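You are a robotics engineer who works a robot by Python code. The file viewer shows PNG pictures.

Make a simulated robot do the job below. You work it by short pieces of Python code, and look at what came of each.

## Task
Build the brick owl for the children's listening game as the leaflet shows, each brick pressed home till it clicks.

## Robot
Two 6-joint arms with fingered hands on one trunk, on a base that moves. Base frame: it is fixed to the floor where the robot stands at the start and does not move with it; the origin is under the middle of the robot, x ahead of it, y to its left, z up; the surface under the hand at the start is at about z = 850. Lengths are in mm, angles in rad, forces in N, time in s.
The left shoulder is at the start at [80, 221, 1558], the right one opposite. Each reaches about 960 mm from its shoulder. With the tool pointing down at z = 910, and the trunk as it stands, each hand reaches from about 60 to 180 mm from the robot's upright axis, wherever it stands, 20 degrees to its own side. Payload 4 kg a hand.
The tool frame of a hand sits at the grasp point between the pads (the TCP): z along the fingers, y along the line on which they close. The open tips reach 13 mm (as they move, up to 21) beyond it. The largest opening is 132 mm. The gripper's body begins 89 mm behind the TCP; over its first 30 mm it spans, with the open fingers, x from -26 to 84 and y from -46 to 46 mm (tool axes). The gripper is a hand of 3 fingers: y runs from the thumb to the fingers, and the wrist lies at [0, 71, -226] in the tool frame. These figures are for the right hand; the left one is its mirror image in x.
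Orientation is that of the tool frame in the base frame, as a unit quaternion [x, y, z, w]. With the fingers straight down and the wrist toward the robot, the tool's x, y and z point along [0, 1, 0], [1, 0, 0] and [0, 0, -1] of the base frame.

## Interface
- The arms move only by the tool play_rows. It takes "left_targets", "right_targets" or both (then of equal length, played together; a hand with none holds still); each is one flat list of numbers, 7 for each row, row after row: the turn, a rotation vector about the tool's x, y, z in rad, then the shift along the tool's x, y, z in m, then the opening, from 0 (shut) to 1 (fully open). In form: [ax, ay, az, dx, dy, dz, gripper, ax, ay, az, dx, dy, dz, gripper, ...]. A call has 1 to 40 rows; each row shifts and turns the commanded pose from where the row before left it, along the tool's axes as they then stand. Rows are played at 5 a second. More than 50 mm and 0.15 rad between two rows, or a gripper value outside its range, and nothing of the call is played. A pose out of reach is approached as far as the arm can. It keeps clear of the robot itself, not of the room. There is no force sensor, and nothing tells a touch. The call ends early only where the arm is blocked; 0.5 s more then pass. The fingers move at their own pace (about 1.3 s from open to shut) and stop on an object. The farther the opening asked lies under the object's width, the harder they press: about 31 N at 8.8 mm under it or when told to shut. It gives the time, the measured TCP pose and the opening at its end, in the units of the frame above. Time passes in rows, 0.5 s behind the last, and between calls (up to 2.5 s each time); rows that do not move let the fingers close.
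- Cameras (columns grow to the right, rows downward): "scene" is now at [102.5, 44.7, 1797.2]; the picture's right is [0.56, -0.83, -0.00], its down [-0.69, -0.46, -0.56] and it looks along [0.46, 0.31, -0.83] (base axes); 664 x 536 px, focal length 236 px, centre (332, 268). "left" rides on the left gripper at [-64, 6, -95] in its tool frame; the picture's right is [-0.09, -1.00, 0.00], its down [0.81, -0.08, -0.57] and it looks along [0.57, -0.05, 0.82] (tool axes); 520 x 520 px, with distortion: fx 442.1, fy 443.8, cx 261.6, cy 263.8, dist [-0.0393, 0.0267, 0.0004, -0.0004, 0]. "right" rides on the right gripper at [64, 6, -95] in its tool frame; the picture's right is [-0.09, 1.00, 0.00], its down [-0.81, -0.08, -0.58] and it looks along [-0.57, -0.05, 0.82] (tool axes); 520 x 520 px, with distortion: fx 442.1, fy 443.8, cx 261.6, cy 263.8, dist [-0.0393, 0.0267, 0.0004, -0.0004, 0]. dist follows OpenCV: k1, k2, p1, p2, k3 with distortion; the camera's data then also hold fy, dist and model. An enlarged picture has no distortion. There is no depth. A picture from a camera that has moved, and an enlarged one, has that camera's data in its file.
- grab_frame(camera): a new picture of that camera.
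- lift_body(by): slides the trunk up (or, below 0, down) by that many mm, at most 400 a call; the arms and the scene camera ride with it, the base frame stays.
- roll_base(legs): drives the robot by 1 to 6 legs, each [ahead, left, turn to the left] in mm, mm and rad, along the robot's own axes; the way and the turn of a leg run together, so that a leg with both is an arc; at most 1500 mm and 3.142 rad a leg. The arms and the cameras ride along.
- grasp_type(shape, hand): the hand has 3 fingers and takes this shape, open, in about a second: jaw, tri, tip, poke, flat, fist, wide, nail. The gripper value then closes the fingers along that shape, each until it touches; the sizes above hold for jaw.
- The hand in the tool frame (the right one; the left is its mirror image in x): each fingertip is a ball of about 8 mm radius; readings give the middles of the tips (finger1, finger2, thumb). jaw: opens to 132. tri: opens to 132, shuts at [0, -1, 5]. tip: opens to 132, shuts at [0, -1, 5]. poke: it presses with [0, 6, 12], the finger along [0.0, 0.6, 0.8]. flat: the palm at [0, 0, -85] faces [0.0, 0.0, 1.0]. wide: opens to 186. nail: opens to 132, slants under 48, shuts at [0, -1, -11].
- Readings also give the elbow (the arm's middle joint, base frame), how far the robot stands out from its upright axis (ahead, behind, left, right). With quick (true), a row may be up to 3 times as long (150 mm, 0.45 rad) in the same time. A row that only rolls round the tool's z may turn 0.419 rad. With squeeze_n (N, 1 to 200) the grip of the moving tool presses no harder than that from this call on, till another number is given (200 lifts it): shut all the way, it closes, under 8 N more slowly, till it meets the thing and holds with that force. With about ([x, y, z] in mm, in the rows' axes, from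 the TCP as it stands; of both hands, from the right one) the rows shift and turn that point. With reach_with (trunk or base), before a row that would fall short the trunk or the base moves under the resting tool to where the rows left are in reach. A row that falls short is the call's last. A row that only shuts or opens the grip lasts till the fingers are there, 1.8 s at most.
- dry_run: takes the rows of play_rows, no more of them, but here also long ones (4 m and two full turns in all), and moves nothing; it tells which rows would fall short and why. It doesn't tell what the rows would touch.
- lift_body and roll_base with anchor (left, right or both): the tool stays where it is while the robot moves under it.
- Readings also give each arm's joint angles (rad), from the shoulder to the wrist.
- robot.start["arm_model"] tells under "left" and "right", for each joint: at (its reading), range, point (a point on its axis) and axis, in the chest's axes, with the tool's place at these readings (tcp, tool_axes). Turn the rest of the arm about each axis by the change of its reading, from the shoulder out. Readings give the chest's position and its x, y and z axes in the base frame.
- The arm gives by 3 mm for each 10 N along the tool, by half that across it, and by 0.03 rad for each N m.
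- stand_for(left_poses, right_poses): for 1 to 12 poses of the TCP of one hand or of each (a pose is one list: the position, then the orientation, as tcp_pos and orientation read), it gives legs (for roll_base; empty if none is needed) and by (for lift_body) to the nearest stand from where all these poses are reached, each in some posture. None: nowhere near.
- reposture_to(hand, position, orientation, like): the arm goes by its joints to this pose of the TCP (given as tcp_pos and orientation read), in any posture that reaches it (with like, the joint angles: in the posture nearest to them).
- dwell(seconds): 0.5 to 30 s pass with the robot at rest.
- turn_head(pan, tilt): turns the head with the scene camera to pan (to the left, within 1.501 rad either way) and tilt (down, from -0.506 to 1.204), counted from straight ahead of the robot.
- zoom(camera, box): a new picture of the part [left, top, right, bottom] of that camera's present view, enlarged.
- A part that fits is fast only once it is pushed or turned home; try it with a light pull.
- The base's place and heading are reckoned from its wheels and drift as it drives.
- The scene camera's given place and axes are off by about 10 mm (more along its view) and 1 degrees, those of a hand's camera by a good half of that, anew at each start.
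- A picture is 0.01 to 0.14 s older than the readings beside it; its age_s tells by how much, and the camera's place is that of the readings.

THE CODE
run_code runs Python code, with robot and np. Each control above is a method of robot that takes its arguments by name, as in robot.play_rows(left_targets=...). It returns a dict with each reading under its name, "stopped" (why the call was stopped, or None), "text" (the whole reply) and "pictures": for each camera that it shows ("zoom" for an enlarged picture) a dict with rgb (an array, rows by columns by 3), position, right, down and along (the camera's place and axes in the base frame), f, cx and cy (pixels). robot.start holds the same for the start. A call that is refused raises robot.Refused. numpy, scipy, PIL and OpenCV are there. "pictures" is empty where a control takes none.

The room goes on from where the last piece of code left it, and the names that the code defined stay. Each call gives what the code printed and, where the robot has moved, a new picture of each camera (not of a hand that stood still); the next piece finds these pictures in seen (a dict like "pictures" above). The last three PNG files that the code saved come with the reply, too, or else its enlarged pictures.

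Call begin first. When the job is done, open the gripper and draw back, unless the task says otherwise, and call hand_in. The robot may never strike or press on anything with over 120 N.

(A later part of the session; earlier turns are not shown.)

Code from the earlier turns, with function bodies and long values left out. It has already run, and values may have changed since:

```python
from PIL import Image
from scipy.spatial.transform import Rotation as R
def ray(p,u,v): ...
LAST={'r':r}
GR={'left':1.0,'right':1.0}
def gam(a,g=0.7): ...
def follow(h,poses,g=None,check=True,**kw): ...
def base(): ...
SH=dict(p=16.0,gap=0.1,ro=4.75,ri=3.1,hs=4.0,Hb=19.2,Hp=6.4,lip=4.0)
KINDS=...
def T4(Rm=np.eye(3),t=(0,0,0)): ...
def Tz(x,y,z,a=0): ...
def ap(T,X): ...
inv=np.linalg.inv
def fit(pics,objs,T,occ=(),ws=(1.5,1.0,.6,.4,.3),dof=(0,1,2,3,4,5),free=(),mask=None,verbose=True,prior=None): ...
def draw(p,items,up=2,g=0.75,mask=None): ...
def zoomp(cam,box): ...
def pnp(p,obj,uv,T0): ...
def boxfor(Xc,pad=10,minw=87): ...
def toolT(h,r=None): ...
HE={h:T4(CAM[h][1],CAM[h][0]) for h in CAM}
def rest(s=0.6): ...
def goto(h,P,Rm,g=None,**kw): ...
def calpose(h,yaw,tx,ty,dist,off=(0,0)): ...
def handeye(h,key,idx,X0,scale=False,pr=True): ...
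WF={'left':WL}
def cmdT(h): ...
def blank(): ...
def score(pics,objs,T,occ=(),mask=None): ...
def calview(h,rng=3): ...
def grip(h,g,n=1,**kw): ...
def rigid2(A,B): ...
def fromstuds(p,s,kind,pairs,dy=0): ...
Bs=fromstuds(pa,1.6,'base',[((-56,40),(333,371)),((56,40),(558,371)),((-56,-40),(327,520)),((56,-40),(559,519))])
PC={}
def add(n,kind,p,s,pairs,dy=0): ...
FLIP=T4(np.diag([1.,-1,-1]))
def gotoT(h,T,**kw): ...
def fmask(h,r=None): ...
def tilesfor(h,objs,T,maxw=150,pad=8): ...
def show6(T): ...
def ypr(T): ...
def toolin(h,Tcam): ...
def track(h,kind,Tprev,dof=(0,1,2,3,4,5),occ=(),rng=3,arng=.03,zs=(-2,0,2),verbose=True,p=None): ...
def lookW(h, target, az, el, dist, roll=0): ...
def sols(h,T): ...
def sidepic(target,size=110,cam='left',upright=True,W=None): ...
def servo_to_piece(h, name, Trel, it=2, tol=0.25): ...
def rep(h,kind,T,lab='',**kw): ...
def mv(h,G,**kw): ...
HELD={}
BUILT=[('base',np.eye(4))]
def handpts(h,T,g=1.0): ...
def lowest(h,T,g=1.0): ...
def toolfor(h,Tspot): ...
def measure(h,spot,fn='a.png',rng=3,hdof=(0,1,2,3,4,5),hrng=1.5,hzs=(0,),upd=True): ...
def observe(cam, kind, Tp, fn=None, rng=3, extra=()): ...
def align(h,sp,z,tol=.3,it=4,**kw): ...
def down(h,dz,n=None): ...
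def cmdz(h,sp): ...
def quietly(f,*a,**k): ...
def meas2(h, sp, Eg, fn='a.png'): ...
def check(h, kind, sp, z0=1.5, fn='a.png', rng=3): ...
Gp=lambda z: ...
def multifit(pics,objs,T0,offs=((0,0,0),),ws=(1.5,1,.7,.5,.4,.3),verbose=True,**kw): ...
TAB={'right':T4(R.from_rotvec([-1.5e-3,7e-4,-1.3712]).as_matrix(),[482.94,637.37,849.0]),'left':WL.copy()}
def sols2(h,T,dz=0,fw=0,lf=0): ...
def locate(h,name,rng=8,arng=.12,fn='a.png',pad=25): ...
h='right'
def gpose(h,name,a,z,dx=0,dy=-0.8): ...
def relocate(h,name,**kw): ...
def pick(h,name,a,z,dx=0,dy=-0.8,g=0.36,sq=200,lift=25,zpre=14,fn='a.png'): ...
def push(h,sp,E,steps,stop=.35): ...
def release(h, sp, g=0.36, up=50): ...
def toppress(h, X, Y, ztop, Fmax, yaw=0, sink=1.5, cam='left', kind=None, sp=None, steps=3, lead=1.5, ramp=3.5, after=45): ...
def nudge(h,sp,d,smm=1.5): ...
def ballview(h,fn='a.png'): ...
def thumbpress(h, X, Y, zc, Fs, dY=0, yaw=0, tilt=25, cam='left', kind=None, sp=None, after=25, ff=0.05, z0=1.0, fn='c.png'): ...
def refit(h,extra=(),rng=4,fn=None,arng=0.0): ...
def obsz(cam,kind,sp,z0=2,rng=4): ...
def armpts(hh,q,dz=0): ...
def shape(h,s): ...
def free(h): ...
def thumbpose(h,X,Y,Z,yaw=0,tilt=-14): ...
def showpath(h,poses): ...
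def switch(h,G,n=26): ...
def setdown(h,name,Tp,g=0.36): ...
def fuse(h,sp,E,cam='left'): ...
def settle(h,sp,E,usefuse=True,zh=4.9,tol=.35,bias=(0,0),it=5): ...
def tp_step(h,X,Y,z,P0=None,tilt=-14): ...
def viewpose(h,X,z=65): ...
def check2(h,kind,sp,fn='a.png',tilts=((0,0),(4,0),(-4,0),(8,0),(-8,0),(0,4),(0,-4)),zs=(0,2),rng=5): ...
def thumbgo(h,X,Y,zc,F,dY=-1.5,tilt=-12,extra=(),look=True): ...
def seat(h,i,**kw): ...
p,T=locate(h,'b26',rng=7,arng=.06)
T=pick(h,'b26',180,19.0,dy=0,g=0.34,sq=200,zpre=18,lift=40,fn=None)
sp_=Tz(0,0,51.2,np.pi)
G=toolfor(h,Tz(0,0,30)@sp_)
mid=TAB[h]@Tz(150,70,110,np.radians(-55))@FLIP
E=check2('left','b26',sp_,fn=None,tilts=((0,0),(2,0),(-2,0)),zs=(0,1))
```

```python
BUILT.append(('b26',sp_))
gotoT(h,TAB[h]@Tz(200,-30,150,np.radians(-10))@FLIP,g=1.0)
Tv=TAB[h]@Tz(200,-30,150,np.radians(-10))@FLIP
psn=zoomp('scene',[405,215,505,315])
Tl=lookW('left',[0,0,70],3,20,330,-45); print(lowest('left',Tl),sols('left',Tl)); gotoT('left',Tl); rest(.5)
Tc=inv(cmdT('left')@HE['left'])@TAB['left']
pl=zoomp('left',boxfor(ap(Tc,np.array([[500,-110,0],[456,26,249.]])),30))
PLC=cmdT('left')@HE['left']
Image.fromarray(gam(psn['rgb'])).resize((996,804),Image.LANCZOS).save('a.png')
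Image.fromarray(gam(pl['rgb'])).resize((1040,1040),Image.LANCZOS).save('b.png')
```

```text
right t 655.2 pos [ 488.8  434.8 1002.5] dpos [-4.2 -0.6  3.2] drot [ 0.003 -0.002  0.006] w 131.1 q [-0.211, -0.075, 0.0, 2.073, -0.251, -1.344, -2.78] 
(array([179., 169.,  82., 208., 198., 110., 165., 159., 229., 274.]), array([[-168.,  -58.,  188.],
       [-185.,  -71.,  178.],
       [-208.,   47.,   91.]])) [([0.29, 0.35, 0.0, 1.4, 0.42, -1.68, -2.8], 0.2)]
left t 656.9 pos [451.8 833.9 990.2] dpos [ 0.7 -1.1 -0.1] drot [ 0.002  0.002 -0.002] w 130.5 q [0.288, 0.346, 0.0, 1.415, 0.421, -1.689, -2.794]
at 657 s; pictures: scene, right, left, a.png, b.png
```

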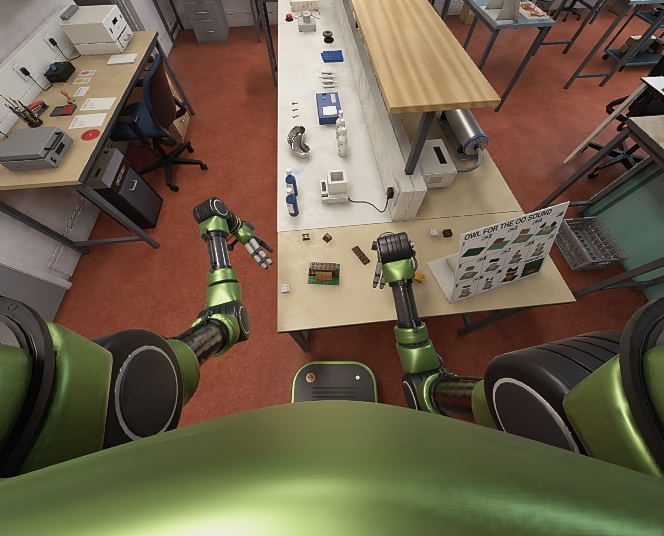

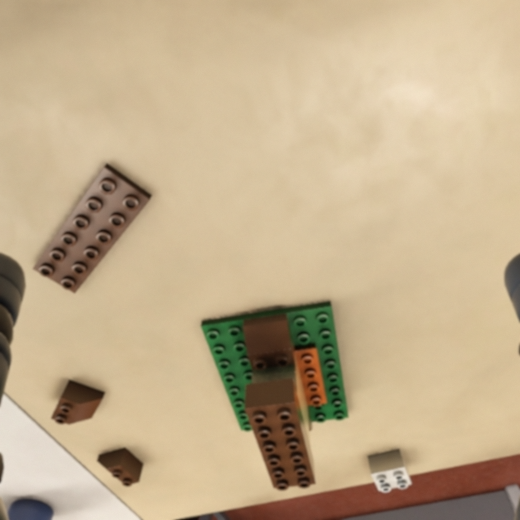

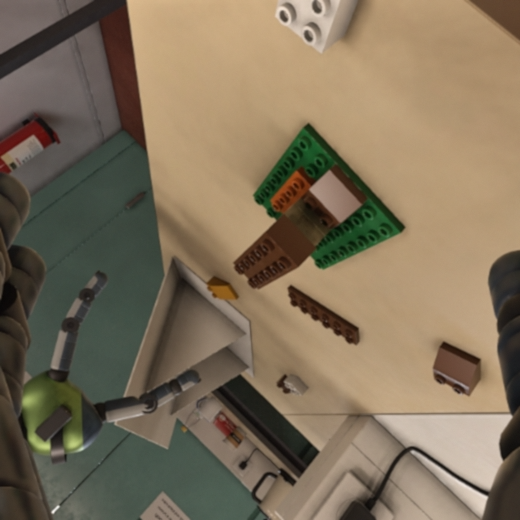

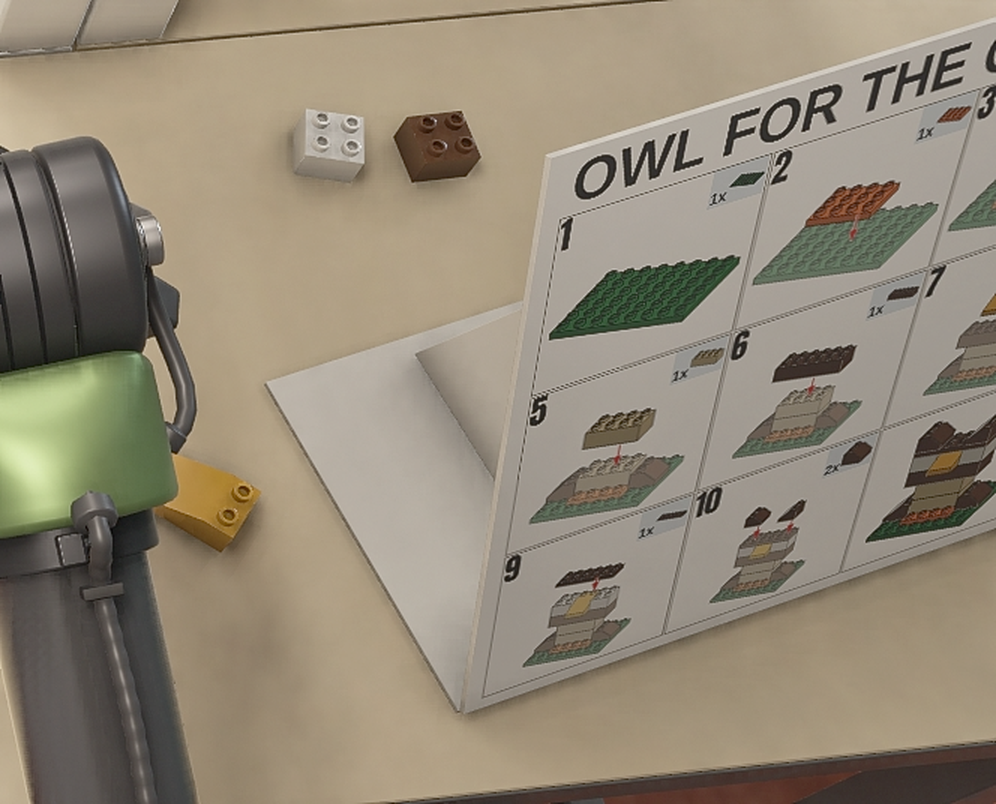

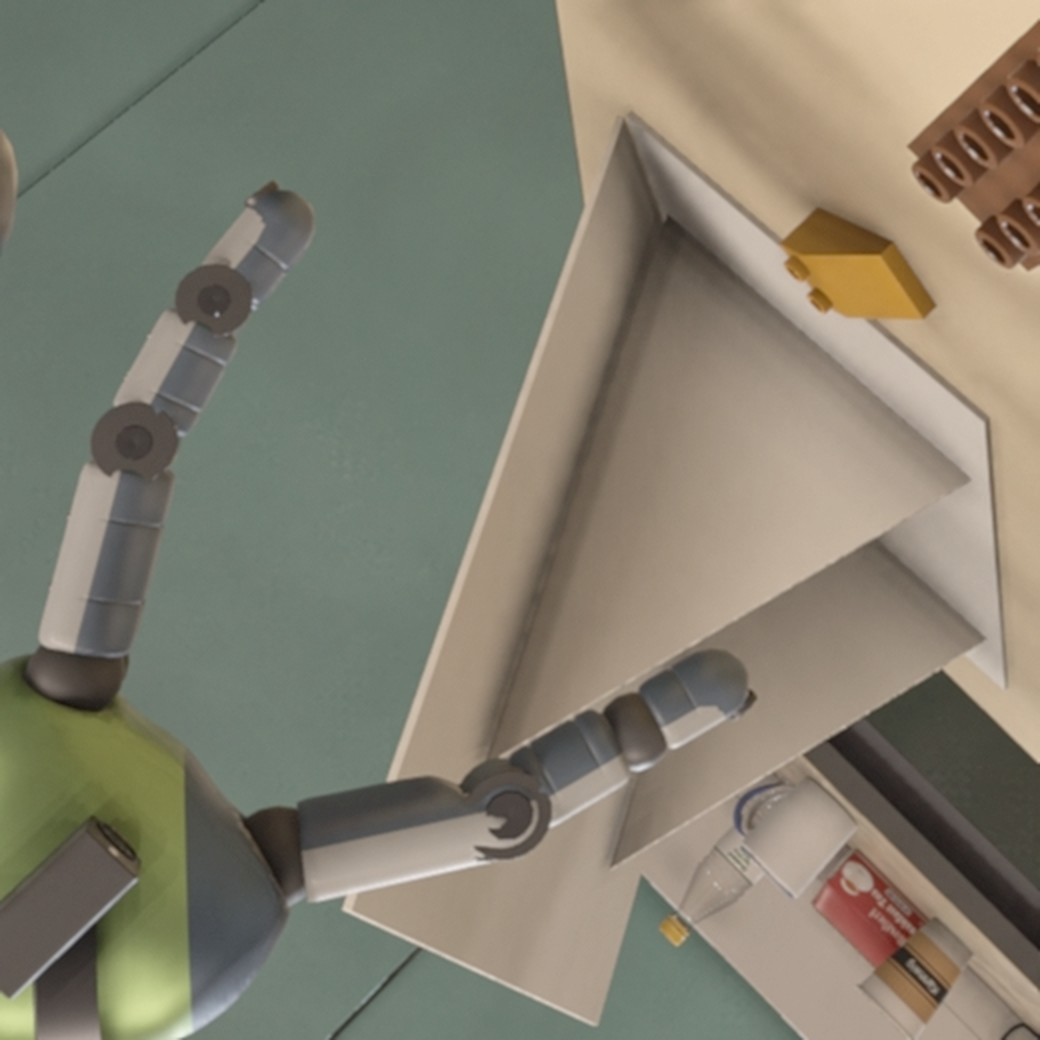

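```python
def tri(rays):
    A=np.zeros((3,3));b=np.zeros(3)
    for o,d in rays:
        M=np.eye(3)-np.outer(d,d); A+=M; b+=M@o
    x=np.linalg.solve(A,b); return x,[round(float(np.linalg.norm(np.cross(x-o,d))),1) for o,d in rays]
Bs0=inv(Bs@Tz(0,0,850))
def rs(u,v): return ap(Bs0,np.array(psn['position'])[None])[0],Bs0[:3,:3]@ray(psn,u/1.5,v/1.5)
def rl(u,v):
    T=inv(TAB['left'])@PLC; d=np.array([(u/2-pl['cx'])/pl['f'],(v/2-pl['cy'])/pl['f'],1]); return T[:3,3],T[:3,:3]@d/np.linalg.norm(d)
LB=tri([rs(461,712),rl(626,115)]); LT=tri([rs(546,155),rl(344,908)]); LF=tri([rs(266,385),rl(987,420)]); print(LB,LT,LF, tri([rs(228,516),rl(792,268)]))
LEDGE=np.linspace(LB[0],LT[0],60)
def clear(h,T,g=0.4):
    X,rr=handpts(h,inv(TAB[h])@T,g); return (np.linalg.norm(X[:,None]-LEDGE[None],axis=2).min(1)-rr).round()
for z in (19,37,52,80): print(z,clear(h,gpose(h,'beak',180,z,dx=8)),sols(h,gpose(h,'beak',180,z,dx=8)))
```

```text
(array([ 486.37586338, -121.6869071 ,    1.0497424 ]), [0.5, 0.5]) (array([434.44089785,  17.68244698, 262.60211935]), [1.3, 1.3]) (array([4.25525171e+02, 5.74176951e+01, 1.31401175e-01]), [0.0, 0.0]) (array([383.57067257, -28.11327343,  21.55937137]), [0.9, 0.9])
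19 [112. 133. 121. 101. 121.  99.  34.   9.  46.  67.] [([0.22, -0.02, 0.0, 1.62, -0.35, -0.98, -2.58], 0.42)]
37 [105. 127. 113.  97. 116.  91.  28.   9.  46.  69.] [([0.22, -0.03, 0.0, 1.67, -0.34, -1.03, -2.6], 0.4)]
52 [100. 122. 105.  94. 113.  83.  24.  10.  46.  72.] [([0.22, -0.03, 0.0, 1.72, -0.33, -1.07, -2.62], 0.38)]
80 [ 92. 113.  92.  90. 107.  69.  18.  16.  48.  79.] [([0.22, -0.02, 0.0, 1.79, -0.32, -1.15, -2.65], 0.35)]
at 657 s; pictures: none, as the robot has not moved
```

```python
LEAN=T4(R.from_rotvec([0,np.radians(-15),0]).as_matrix())
def gpose(h,name,a,z,dx=0,dy=-0.8): return TAB[h]@PC[name][1]@Tz(0,0,0,np.radians(a))@Tz(dx,dy,z)@GL@FLIP
GL=LEAN
for z in (19,37,55,85): print(z,clear(h,gpose(h,'beak',180,z)),sols(h,gpose(h,'beak',180,z)))
G=gpose(h,'beak',180,55)
assert clear(h,G).min()>30
pre=TAB[h]@Tz(-70,-10,30)@inv(TAB[h])@G
follow(h,[(pre[:3,3],pre[:3,:3])],g=0.45); mv(h,G,smm=12); rest()
p,T=locate(h,'beak',rng=8,arng=.12)
_=fit([p],'beak',T,mask=fmask(h),ws=(1.5,1,.8,.6,.4,.3),free=('lip',),dof=(0,1,2,5))
```

```text
19 [117. 140. 127. 117. 138. 116.  67.  34.  83.  97.] [([0.07, 0.07, 0.0, 1.49, -0.62, -1.13, -2.49], 0.51)]
37 [111. 133. 118. 113. 133. 107.  61.  30.  80.  97.] [([0.07, 0.07, 0.0, 1.55, -0.61, -1.17, -2.52], 0.48)]
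55 [105. 127. 110. 109. 129.  99.  55.  28.  77.  97.] [([0.07, 0.06, 0.0, 1.6, -0.6, -1.22, -2.55], 0.45)]
85 [ 96. 118.  96. 104. 122.  84.  47.  28.  74. 102.] [([0.07, 0.07, 0.0, 1.68, -0.58, -1.29, -2.6], 0.4)]
Traceback (most recent call last):
  File "code96", line 7, in <module>
    assert clear(h,G).min()>30
           ^^^^^^^^^^^^^^^^^^^
AssertionError
at 657 s; pictures: none, as the robot has not moved
```

```python
GL=T4(R.from_rotvec([0,np.radians(-18),0]).as_matrix())
G=gpose(h,'beak',180,55); print(clear(h,G))
assert clear(h,G).min()>30
pre=TAB[h]@Tz(-70,-10,30)@inv(TAB[h])@G
follow(h,[(pre[:3,3],pre[:3,:3])],g=0.45); mv(h,G,smm=12); rest()
p,T=locate(h,'beak',rng=8,arng=.12)
_=fit([p],'beak',T,mask=fmask(h),ws=(1.5,1,.8,.6,.4,.3),free=('lip',),dof=(0,1,2,5))
```

```text
[104. 127. 110. 111. 131. 101.  61.  32.  84. 103.]
right t 658.9 pos [519.4 332.2 938.9] dpos [-2.8 -1.1  4.4] drot [ 0.002 -0.003  0.001] w 57.8 q [-0.129, 0.042, 0.0, 1.721, -0.684, -1.433, -2.478] 
  coarse [ 1. -4.  0.] 0.03 score 0.229
  fit beak n 256 of 281 inl 0.79 med 0.071 {}
  beak [377.84  -6.91  -2.22] yaw 143.49 tilt [ 0. -0.]
  fit beak n 254 of 281 inl 0.80 med 0.048 {'lip': np.float64(6.54)}
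at 662 s; pictures: scene, right, a.png
```

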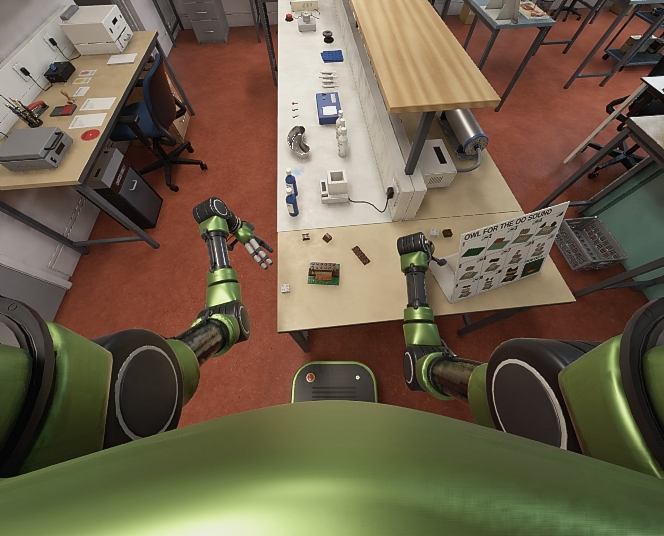

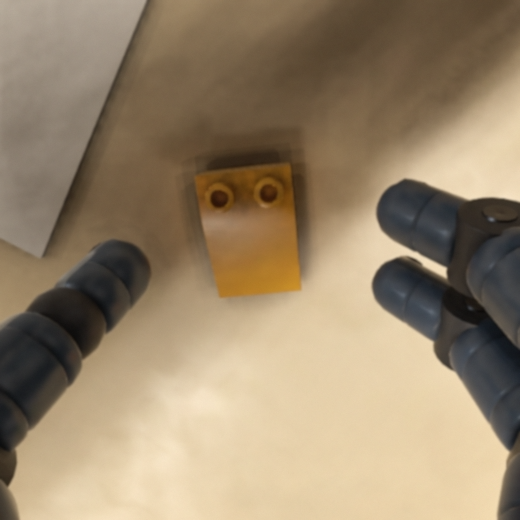

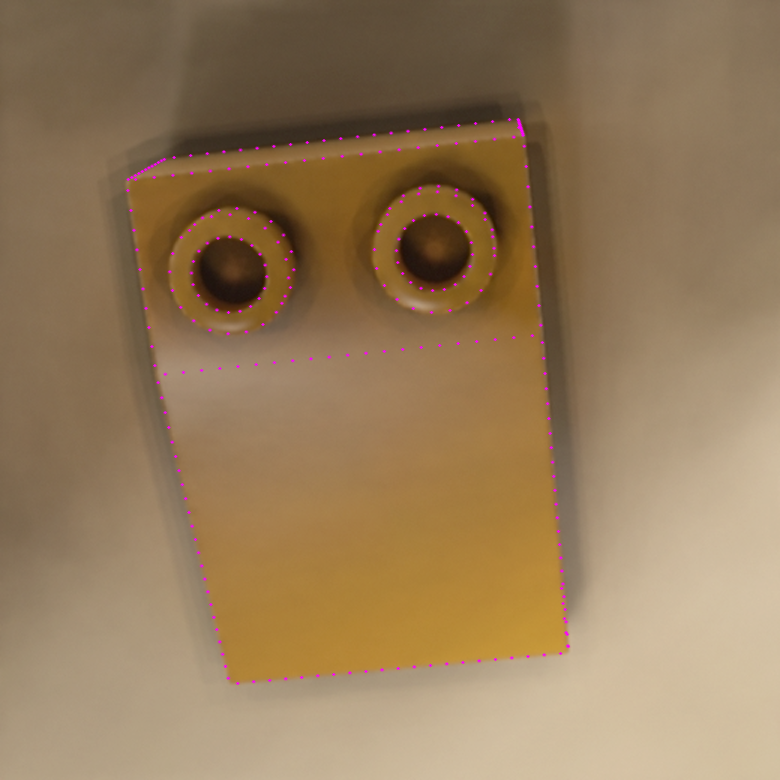

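```python
def levelTAB(h,name):
    kind,Tp=PC[name]; z=Tp[2,3]; TAB[h]=TAB[h]@Tz(0,0,z); Tp=Tp.copy(); Tp[2,3]=0; PC[name]=(kind,Tp)
levelTAB(h,'beak')
T=pick(h,'beak',180,19.0,dx=0,dy=0,g=0.34,sq=10,zpre=16,lift=14,fn=None)
levelTAB(h,'beak')
mv(h,TAB[h]@Tz(-90,-15,10)@inv(TAB[h])@cmdT(h),smm=15)
setdown(h,'beak',Tz(200,-60,0,np.radians(115)))
GL=np.eye(4)
gotoT(h,gpose(h,'beak',180,55,dx=8),g=0.45); rest()
p,T=locate(h,'beak',rng=5,arng=.06)
```

```text
pre   [-0.64 -0.1  35.24] yaw -0.32 tilt [-17.71   0.1 ]
 down  [-0.31 -0.19 19.01] yaw 0.18 tilt [-17.71  -0.06] [[12.0, 30.9, 4.6], [-12.0, 31.3, 5.3], [-0.3, -30.7, 4.3]]
 shut  [-0.09  0.57 18.79] yaw 0.03 tilt [-18.05   1.23] 29.3 [[12.7, 21.6, 5.9], [-11.8, 22.8, 5.4], [-0.7, -21.5, 3.2]]
  fit beak n 236 of 250 inl 0.85 med 0.032 {}
 lift  [-0.08  0.6  18.75] yaw 0.01 tilt [-18.05   1.4 ] 29.3 [[12.7, 21.6, 5.9], [-11.8, 22.8, 5.4], [-0.7, -21.5, 3.2]]
 in hand [ 0.07 -0.6  18.71] yaw -179.98 tilt [17.95 -1.31]
right t 671.8 pos [459.  427.5 882.4] dpos [-4.9 -1.3  4.8] drot [-0.003 -0.001 -0.003] w 29.2 q [-0.347, 0.14, 0.0, 1.442, -0.721, -1.775, -1.845] 
right t 679.3 pos [453.9 424.5 904.3] dpos [-2.7 -0.7  2.4] drot [-0.007  0.001  0.003] w 58.9 q [-0.349, -0.073, 0.0, 1.784, -0.703, -1.628, -1.724] 
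  coarse [0. 0. 0.] 0.0 score 0.193
  fit beak n 232 of 279 inl 0.74 med 0.054 {}
  beak [200.24 -59.78   0.8 ] yaw 113.96 tilt [-0. -0.]
at 680 s; pictures: scene, right, a.png
```

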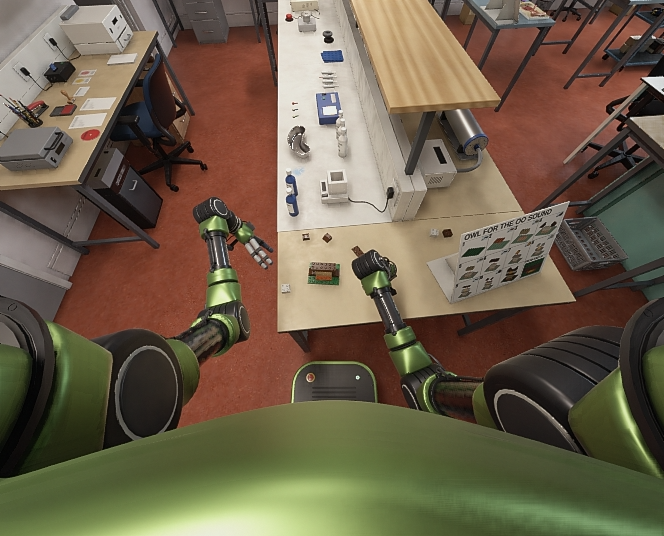

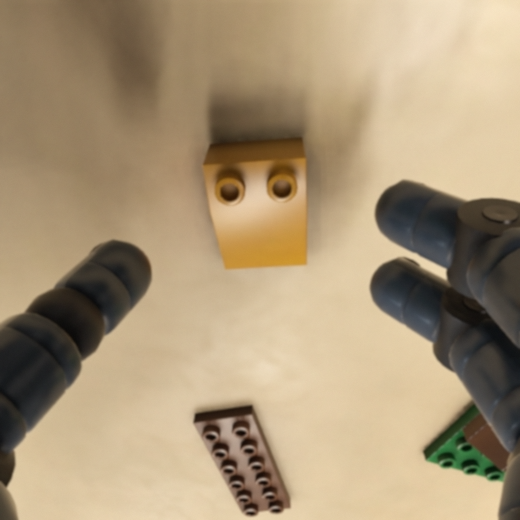

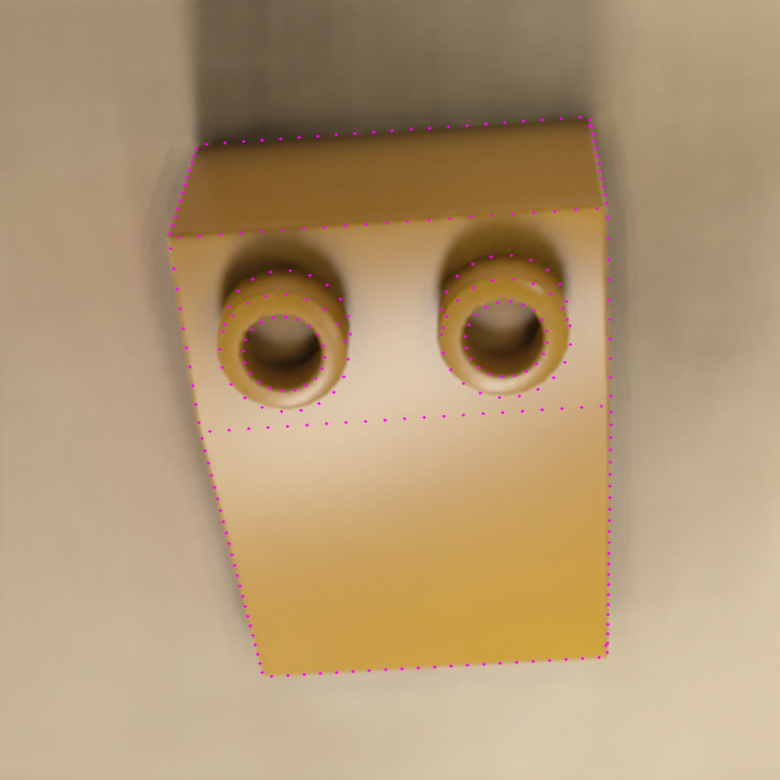

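```python
levelTAB(h,'beak')
sp_=Tz(0,-8,70.4,-np.pi/2)
print([sols(h,WF[h]@Tz(0,0,z,np.pi/2)@FLIP) for z in (85,120,135)])
T=pick(h,'beak',180,19.8,dx=7.5,dy=0,g=0.34,sq=200,zpre=16,lift=40,fn=None)
gotoT(h,TAB[h]@Tz(200,-60,90,np.radians(-82))@FLIP)
switch(h,TAB[h]@Tz(200,-60,90,np.radians(90))@FLIP)
p,T=track(h,'beak',inv(HE[h])@HELD[h][1]); HELD[h]=('beak',HE[h]@T); print(ypr(toolin(h,T)@FLIP))
G=toolfor(h,Tz(0,0,30)@sp_); mid=TAB[h]@Tz(130,-20,122,np.radians(90))@FLIP
follow(h,[(mid[:3,3],mid[:3,:3]),(G[:3,3],G[:3,:3])]); rest(1)
refit('left',rng=5)
E=measure(h,sp_,fn='a.png',rng=6); E2=fuse(h,sp_,E)
```

```text
[[([-0.41, 0.28, 0.0, 1.43, 0.62, -1.39, 2.03], 0.62)], [([-0.41, 0.28, 0.0, 1.53, 0.61, -1.47, 2.09], 0.54)], [([-0.41, 0.29, 0.0, 1.56, 0.61, -1.5, 2.11], 0.51)]]
 pre   [ 7.81  0.4  35.86] yaw -0.10 tilt [ 0. -0.]
 down  [ 6.93 -0.38 20.58] yaw -0.17 tilt [-0.  0.] [[11.9, 29.5, 4.9], [-12.6, 31.5, 4.8], [0.5, -30.4, 4.4]]
 shut  [ 6.4   1.43 19.49] yaw -0.80 tilt [0.13 4.04] 27.1 [[11.8, 21.7, 6.2], [-12.0, 20.7, 4.6], [0.3, -20.5, 2.8]]
  fit beak n 146 of 228 inl 0.67 med 0.063 {}
 lift  [ 5.89  2.49 20.25] yaw -2.52 tilt [0.7 7. ] 26.3 [[11.8, 21.7, 6.2], [-12.0, 17.9, 3.9], [1.0, -18.6, 1.9]]
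right t 689.3 pos [461.2 429.4 941.8] dpos [-2.4  0.   4.1] drot [-0.004 -0.004  0.003] w 26.3 q [-0.346, 0.009, 0.0, 1.801, -0.731, -1.888, -1.567] 
right t 695.2 pos [461.2 429.8 942.2] dpos [-2.4  0.4  4.5] drot [-0.003  0.001  0.003] w 26.8 q [0.03, -0.024, 0.0, 1.841, 0.712, -1.773, 1.712] 
  fit beak n 121 of 227 inl 0.58 med 0.097 {}
[-6.29 -2.01 21.25] yaw 176.72 tilt [-3.66 -7.53]
right t 697.2 pos [486.  644.6 973.1] dpos [-3.1  0.2  3.7] drot [-0.004  0.003  0.001] w 26.8 q [-0.463, 0.333, 0.0, 1.496, 0.489, -1.543, 2.231] 
  fit base n 3238 of 3282 inl 0.41 med 0.160 {}
  frame moved [ 0.39  0.13 -0.12] yaw 0.07 tilt [-0.02 -0.02] | from table [-1.87  5.88 -0.97] yaw -3.33 tilt [0.22 0.08]
  fit beak n 126 of 227 inl 0.61 med 0.093 {}
  fit base n 2443 of 2212 inl 0.70 med 0.069 {}
 piece vs spot: [-0.25 -0.45 30.65] yaw 0.34 tilt [-0.01 -1.05] | in hand [-6.13 -1.76 21.13] yaw 176.38 tilt [-3.7  -6.55] w 26.8
  left [-1.03  1.4  29.8 ] yaw -0.64 tilt [ 2.84 -2.14] 
  fused [ 3.000e-02 -4.500e-01  3.016e+01] yaw 0.34 tilt [-0.01 -1.05]
at 698 s; pictures: scene, right, a.png
```

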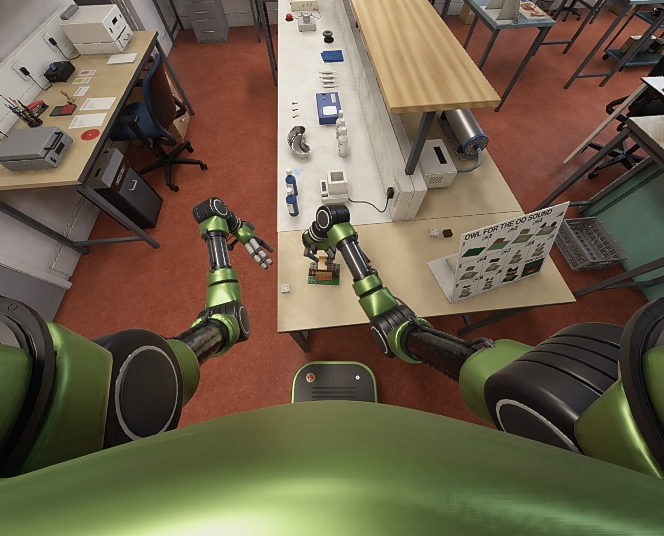

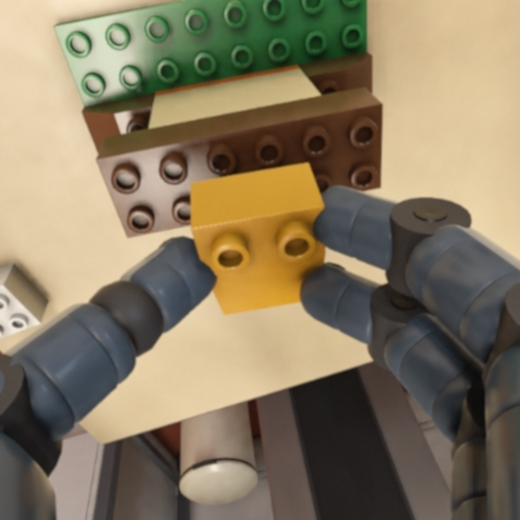

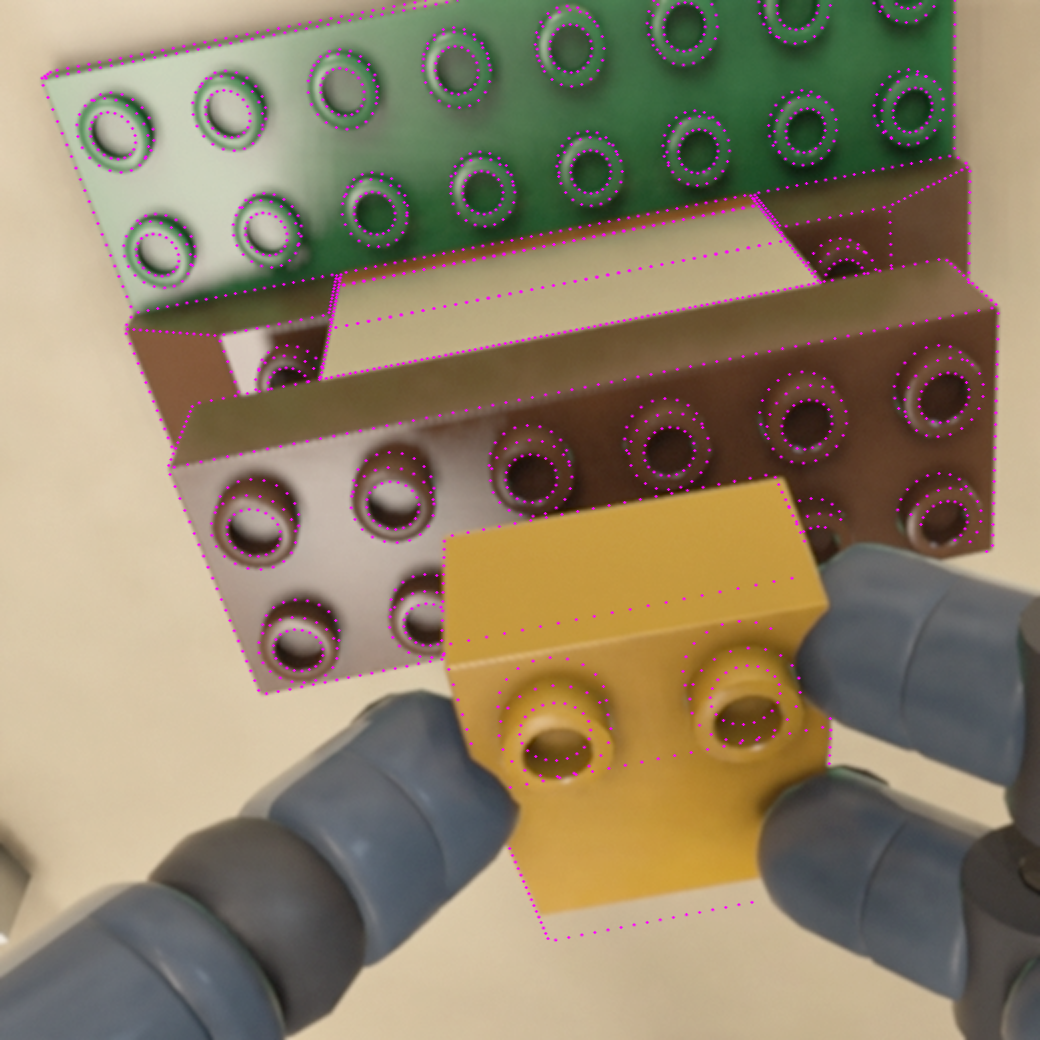

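```python
import inspect,types
fns=[k for k,v in globals().items() if isinstance(v,types.FunctionType) and not k.startswith('_')]
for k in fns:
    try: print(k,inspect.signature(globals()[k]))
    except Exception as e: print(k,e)
print(SH); print(KINDS.keys()); print(HELD); print(GR)
for c in ['left','right','scene']:
    r=robot.grab_frame(camera=c)
    from PIL import Image
    Image.fromarray(r['pictures'][c]['rgb']).save(f'/tmp/{c}.png')
```

```text
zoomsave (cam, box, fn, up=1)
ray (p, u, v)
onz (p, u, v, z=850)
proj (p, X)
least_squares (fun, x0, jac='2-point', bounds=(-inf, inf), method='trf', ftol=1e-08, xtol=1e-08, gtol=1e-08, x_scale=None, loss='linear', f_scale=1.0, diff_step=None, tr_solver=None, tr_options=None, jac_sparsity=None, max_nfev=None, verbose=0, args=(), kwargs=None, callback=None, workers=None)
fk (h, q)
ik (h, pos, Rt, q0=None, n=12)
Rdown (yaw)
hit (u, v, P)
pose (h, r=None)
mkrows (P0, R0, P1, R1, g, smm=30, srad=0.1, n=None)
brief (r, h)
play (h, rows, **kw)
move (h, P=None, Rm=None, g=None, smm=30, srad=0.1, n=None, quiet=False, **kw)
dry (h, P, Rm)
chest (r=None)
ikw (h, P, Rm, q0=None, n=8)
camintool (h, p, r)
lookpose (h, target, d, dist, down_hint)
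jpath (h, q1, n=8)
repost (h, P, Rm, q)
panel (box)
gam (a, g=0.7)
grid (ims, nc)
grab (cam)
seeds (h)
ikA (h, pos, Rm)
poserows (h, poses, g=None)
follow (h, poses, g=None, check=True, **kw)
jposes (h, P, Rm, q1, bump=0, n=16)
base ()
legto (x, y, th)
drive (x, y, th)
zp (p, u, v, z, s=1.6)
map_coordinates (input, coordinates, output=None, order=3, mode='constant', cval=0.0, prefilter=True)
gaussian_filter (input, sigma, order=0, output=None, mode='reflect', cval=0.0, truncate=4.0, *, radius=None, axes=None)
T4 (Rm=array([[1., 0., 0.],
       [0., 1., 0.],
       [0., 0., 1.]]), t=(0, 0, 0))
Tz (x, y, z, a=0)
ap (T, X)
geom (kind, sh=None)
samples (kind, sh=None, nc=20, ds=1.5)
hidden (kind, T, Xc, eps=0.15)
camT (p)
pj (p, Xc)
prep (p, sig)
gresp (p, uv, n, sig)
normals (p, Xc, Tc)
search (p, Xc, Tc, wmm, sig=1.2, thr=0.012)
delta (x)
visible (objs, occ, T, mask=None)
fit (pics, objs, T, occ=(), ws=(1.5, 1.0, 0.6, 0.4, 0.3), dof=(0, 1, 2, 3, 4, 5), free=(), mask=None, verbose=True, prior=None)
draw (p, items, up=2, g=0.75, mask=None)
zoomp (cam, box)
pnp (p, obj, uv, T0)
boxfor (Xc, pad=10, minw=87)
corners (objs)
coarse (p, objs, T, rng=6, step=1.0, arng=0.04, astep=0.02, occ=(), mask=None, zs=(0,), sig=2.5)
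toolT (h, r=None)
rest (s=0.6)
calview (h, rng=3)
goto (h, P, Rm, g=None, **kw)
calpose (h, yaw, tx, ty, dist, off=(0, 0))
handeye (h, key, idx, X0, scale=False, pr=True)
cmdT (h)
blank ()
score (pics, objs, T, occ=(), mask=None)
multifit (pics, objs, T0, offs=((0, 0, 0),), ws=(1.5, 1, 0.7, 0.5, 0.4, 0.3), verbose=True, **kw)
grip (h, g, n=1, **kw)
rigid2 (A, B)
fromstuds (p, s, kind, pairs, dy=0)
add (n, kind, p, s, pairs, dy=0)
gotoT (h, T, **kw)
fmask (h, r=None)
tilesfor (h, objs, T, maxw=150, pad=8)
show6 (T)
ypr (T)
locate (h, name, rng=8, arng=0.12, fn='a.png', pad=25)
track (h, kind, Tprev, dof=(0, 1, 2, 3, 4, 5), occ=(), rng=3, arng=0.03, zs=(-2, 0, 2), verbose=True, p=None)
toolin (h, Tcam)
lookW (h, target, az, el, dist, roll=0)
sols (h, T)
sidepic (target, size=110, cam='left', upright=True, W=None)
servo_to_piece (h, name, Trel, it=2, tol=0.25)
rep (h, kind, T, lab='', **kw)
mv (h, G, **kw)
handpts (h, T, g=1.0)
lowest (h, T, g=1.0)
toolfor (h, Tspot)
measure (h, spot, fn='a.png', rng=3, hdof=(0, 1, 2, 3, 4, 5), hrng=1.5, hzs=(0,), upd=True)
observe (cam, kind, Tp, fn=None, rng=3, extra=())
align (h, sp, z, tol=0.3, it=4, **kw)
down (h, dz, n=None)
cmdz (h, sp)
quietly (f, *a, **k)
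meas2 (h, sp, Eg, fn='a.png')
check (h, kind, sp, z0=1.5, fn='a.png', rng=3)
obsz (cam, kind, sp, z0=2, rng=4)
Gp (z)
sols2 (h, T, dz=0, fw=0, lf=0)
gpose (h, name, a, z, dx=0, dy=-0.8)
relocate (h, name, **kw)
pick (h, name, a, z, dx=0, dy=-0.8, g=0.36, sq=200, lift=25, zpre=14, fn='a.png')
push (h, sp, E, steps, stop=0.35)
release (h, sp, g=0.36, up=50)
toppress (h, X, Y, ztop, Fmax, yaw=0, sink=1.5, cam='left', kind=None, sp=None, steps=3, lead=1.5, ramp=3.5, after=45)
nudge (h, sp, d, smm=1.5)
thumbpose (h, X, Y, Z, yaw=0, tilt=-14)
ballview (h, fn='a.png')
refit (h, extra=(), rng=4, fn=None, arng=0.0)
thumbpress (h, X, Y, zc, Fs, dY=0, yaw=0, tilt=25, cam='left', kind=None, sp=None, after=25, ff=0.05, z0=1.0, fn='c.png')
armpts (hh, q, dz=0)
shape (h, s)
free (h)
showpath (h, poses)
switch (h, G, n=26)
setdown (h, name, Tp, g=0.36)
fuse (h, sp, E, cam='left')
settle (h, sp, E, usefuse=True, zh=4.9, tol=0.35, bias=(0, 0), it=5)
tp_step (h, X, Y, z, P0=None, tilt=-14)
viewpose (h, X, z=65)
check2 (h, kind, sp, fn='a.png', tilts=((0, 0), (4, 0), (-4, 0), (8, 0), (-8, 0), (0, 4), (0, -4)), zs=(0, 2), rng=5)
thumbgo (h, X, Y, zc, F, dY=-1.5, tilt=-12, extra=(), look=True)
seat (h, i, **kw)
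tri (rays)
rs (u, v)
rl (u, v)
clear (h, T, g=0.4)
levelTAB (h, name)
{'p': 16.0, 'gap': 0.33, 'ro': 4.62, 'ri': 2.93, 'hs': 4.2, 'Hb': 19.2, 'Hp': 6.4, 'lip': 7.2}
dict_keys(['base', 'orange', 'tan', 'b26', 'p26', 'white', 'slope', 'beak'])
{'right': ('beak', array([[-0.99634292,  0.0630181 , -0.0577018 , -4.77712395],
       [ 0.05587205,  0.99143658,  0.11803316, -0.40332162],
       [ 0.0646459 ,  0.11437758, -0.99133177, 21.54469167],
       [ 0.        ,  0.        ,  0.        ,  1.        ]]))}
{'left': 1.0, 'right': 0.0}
at 698 s; pictures: left.png, right.png, scene.png
```

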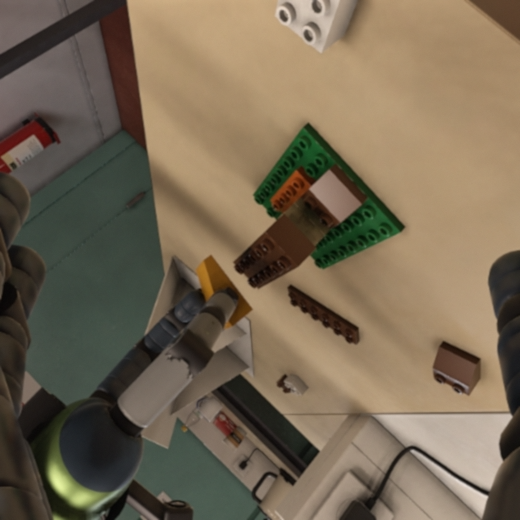

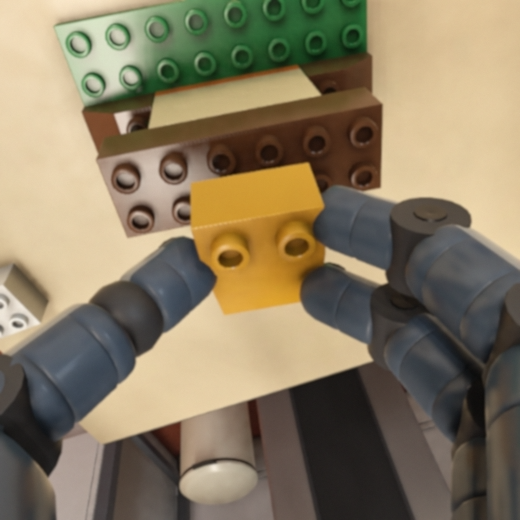

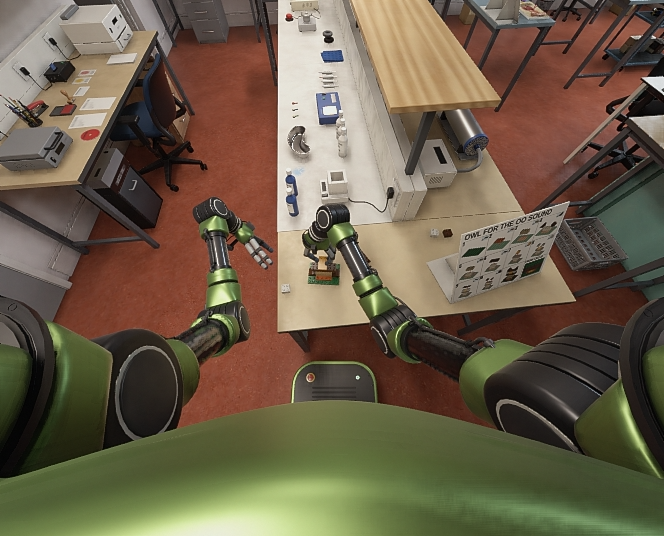

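```python
h='right'
pr=zoomp('right',[150,130,370,350]); Image.fromarray(pr['rgb']).save('a.png')
pl=zoomp('left',[165,215,305,355]); Image.fromarray(pl['rgb']).save('b.png')
print(pr['rgb'].shape,pr['f'],pl['rgb'].shape, LAST['r']['right_fingertips'])
```

```text
(520, 520, 3) 1039.0 (520, 520, 3) [[12.5, 20.6, 5.3], [-12.0, 17.9, 3.9], [-0.4, -20.3, 2.8]]
at 698 s; pictures: a.png, b.png
```

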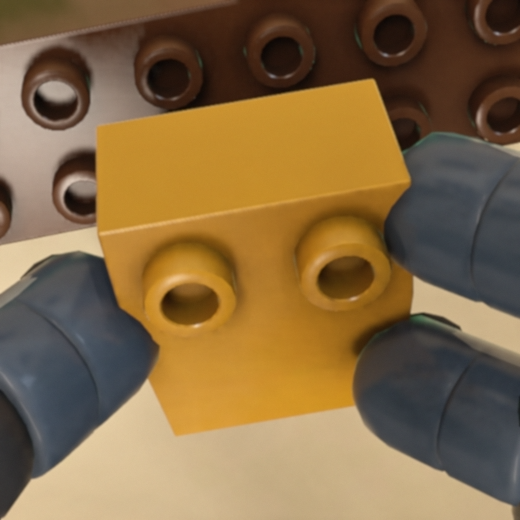

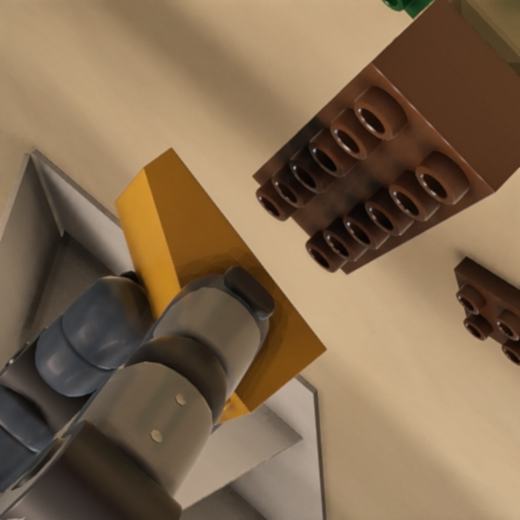

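```python
a_,b_=23.67,15.67
obj=[(-a_,-b_,0),(-a_,b_,0),(-a_,-b_,19.2),(-a_,b_,19.2),(a_,-b_,6.5),(-16,-8,23.4),(-16,8,23.4)]
uv=[(98,126),(374,79),(98,232),(410,183),(176,435),(190,302),(346,277)]
T0=inv(HE[h])@HELD[h][1]
T=pnp(pr,obj,uv,T0); print(ypr(toolin(h,T)@FLIP))
m=fmask(h)
T2=fit([pr],'beak',T,mask=m,ws=(1,.7,.5,.4,.3)); print(ypr(toolin(h,T2)@FLIP))
T3=fit([pr],'beak',T2,mask=m,ws=(.7,.5,.4,.3),free=('lip',)); print(ypr(toolin(h,T3)@FLIP))
Image.fromarray(draw(pr,[('beak',T2)],mask=m,up=1.5)).save('a.png')
Tl=inv(cmdT('left')@HE['left'])@WF['left']@inv(WF[h])@cmdT(h)@HE[h]@T2
Image.fromarray(draw(pl,[('beak',Tl),(BUILT,inv(cmdT('left')@HE['left'])@WF['left'])],up=1.5)).save('b.png')
print(ypr(inv(sp_)@inv(WF[h])@cmdT(h)@HE[h]@T2))
```

```text
pnp res 2.26
[-7.57 -1.47 21.07] yaw 177.70 tilt [-9.44 -5.74]
  fit beak n 198 of 218 inl 0.80 med 0.048 {}
[-7.07 -1.48 20.65] yaw 177.55 tilt [-10.2   -5.89]
  fit beak n 202 of 220 inl 0.86 med 0.040 {'lip': np.float64(6.57)}
[-7.13 -1.47 20.58] yaw 177.49 tilt [-9.52 -6.01]
[-1.74 -0.56 30.47] yaw -0.61 tilt [ 6.68 -1.87]
at 698 s; pictures: a.png, b.png
```

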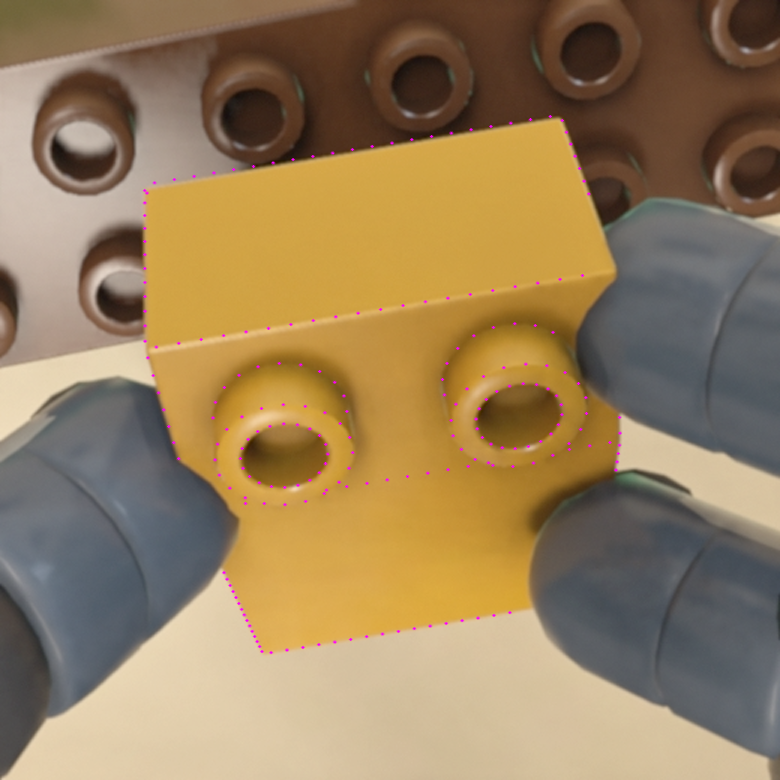

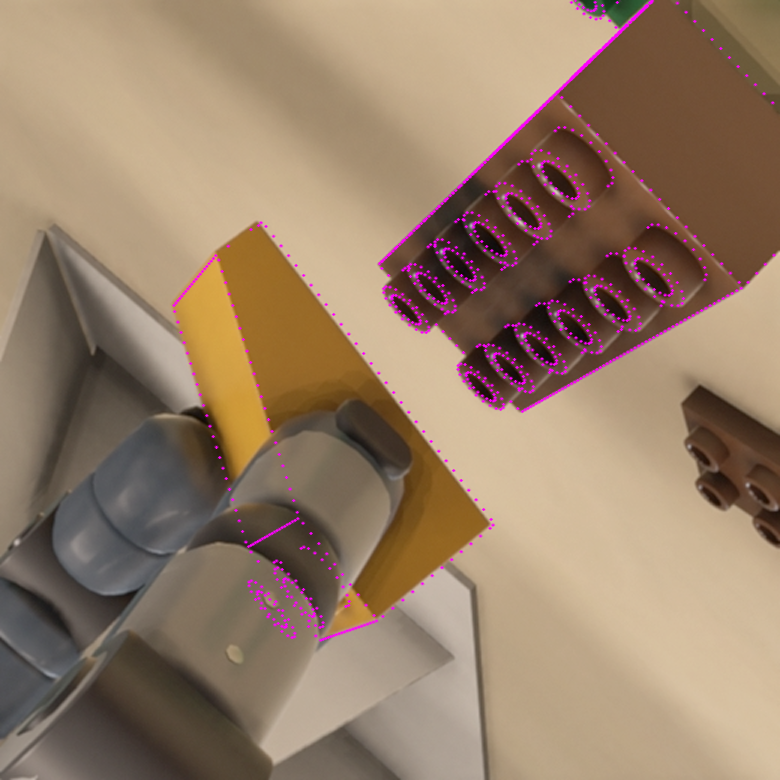

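```python
SH['lip']=6.6
T3=fit([pr],'beak',T3,mask=m,ws=(.4,.3)); HELD[h]=('beak',HE[h]@T3)
tips=np.array(LAST['r']['right_fingertips']); print('tips in beak frame',ap(inv(HELD[h][1]),tips).round(1))
G=toolfor(h,Tz(0,0,25)@sp_); print(sols(h,G))
mv(h,G,smm=5,srad=.03); rest(.5)
E=measure(h,sp_,fn=None)
E=align(h,sp_,12,it=2)
E=measure(h,sp_,fn='a.png'); E2=fuse(h,sp_,E)
Image.fromarray(sidepic([0,-5,85],90)[1]).save('b.png')
```

```text
  fit beak n 203 of 221 inl 0.86 med 0.039 {}
tips in beak frame [[-18.1  20.1  15.6]
 [  5.8  16.2  20.7]
 [ -6.8 -21.4  15.7]]
[([-0.42, 0.4, 0.0, 1.35, 0.58, -1.56, 2.2], 0.45)]
  fit beak n 198 of 219 inl 0.86 med 0.032 {}
  fit base n 2265 of 2241 inl 0.66 med 0.074 {}
 piece vs spot: [-0.21 -0.33 24.75] yaw -0.01 tilt [0.28 0.1 ] | in hand [-7.17 -1.46 20.59] yaw 177.39 tilt [-9.63 -6.09] w 26.8
  fit beak n 201 of 219 inl 0.83 med 0.029 {}
  fit base n 2135 of 2146 inl 0.65 med 0.083 {}
 piece vs spot: [ 3.100e-01 -1.000e-02  1.262e+01] yaw 0.50 tilt [-0.29 -0.08] | in hand [-7.14 -1.44 20.58] yaw 177.40 tilt [-9.67 -6.01] w 26.8
  fit beak n 203 of 219 inl 0.82 med 0.030 {}
  fit base n 2126 of 2119 inl 0.67 med 0.087 {}
 piece vs spot: [-0.18  0.   11.75] yaw -0.00 tilt [ 0.11 -0.08] | in hand [-7.15 -1.45 20.58] yaw 177.40 tilt [-9.66 -6.02] w 26.8
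  fit beak n 202 of 219 inl 0.84 med 0.031 {}
  fit base n 2128 of 2119 inl 0.66 med 0.080 {}
 piece vs spot: [-0.24 -0.   11.75] yaw 0.03 tilt [ 0.06 -0.1 ] | in hand [-7.15 -1.45 20.58] yaw 177.40 tilt [-9.66 -6.02] w 26.8
  left [ 0.12 -0.12 11.8 ] yaw -0.32 tilt [ 0.23 -0.27] 
  fused [ 0.07  0.02 11.65] yaw 0.03 tilt [ 0.06 -0.1 ]
at 702 s; pictures: scene, right, a.png, b.png
```

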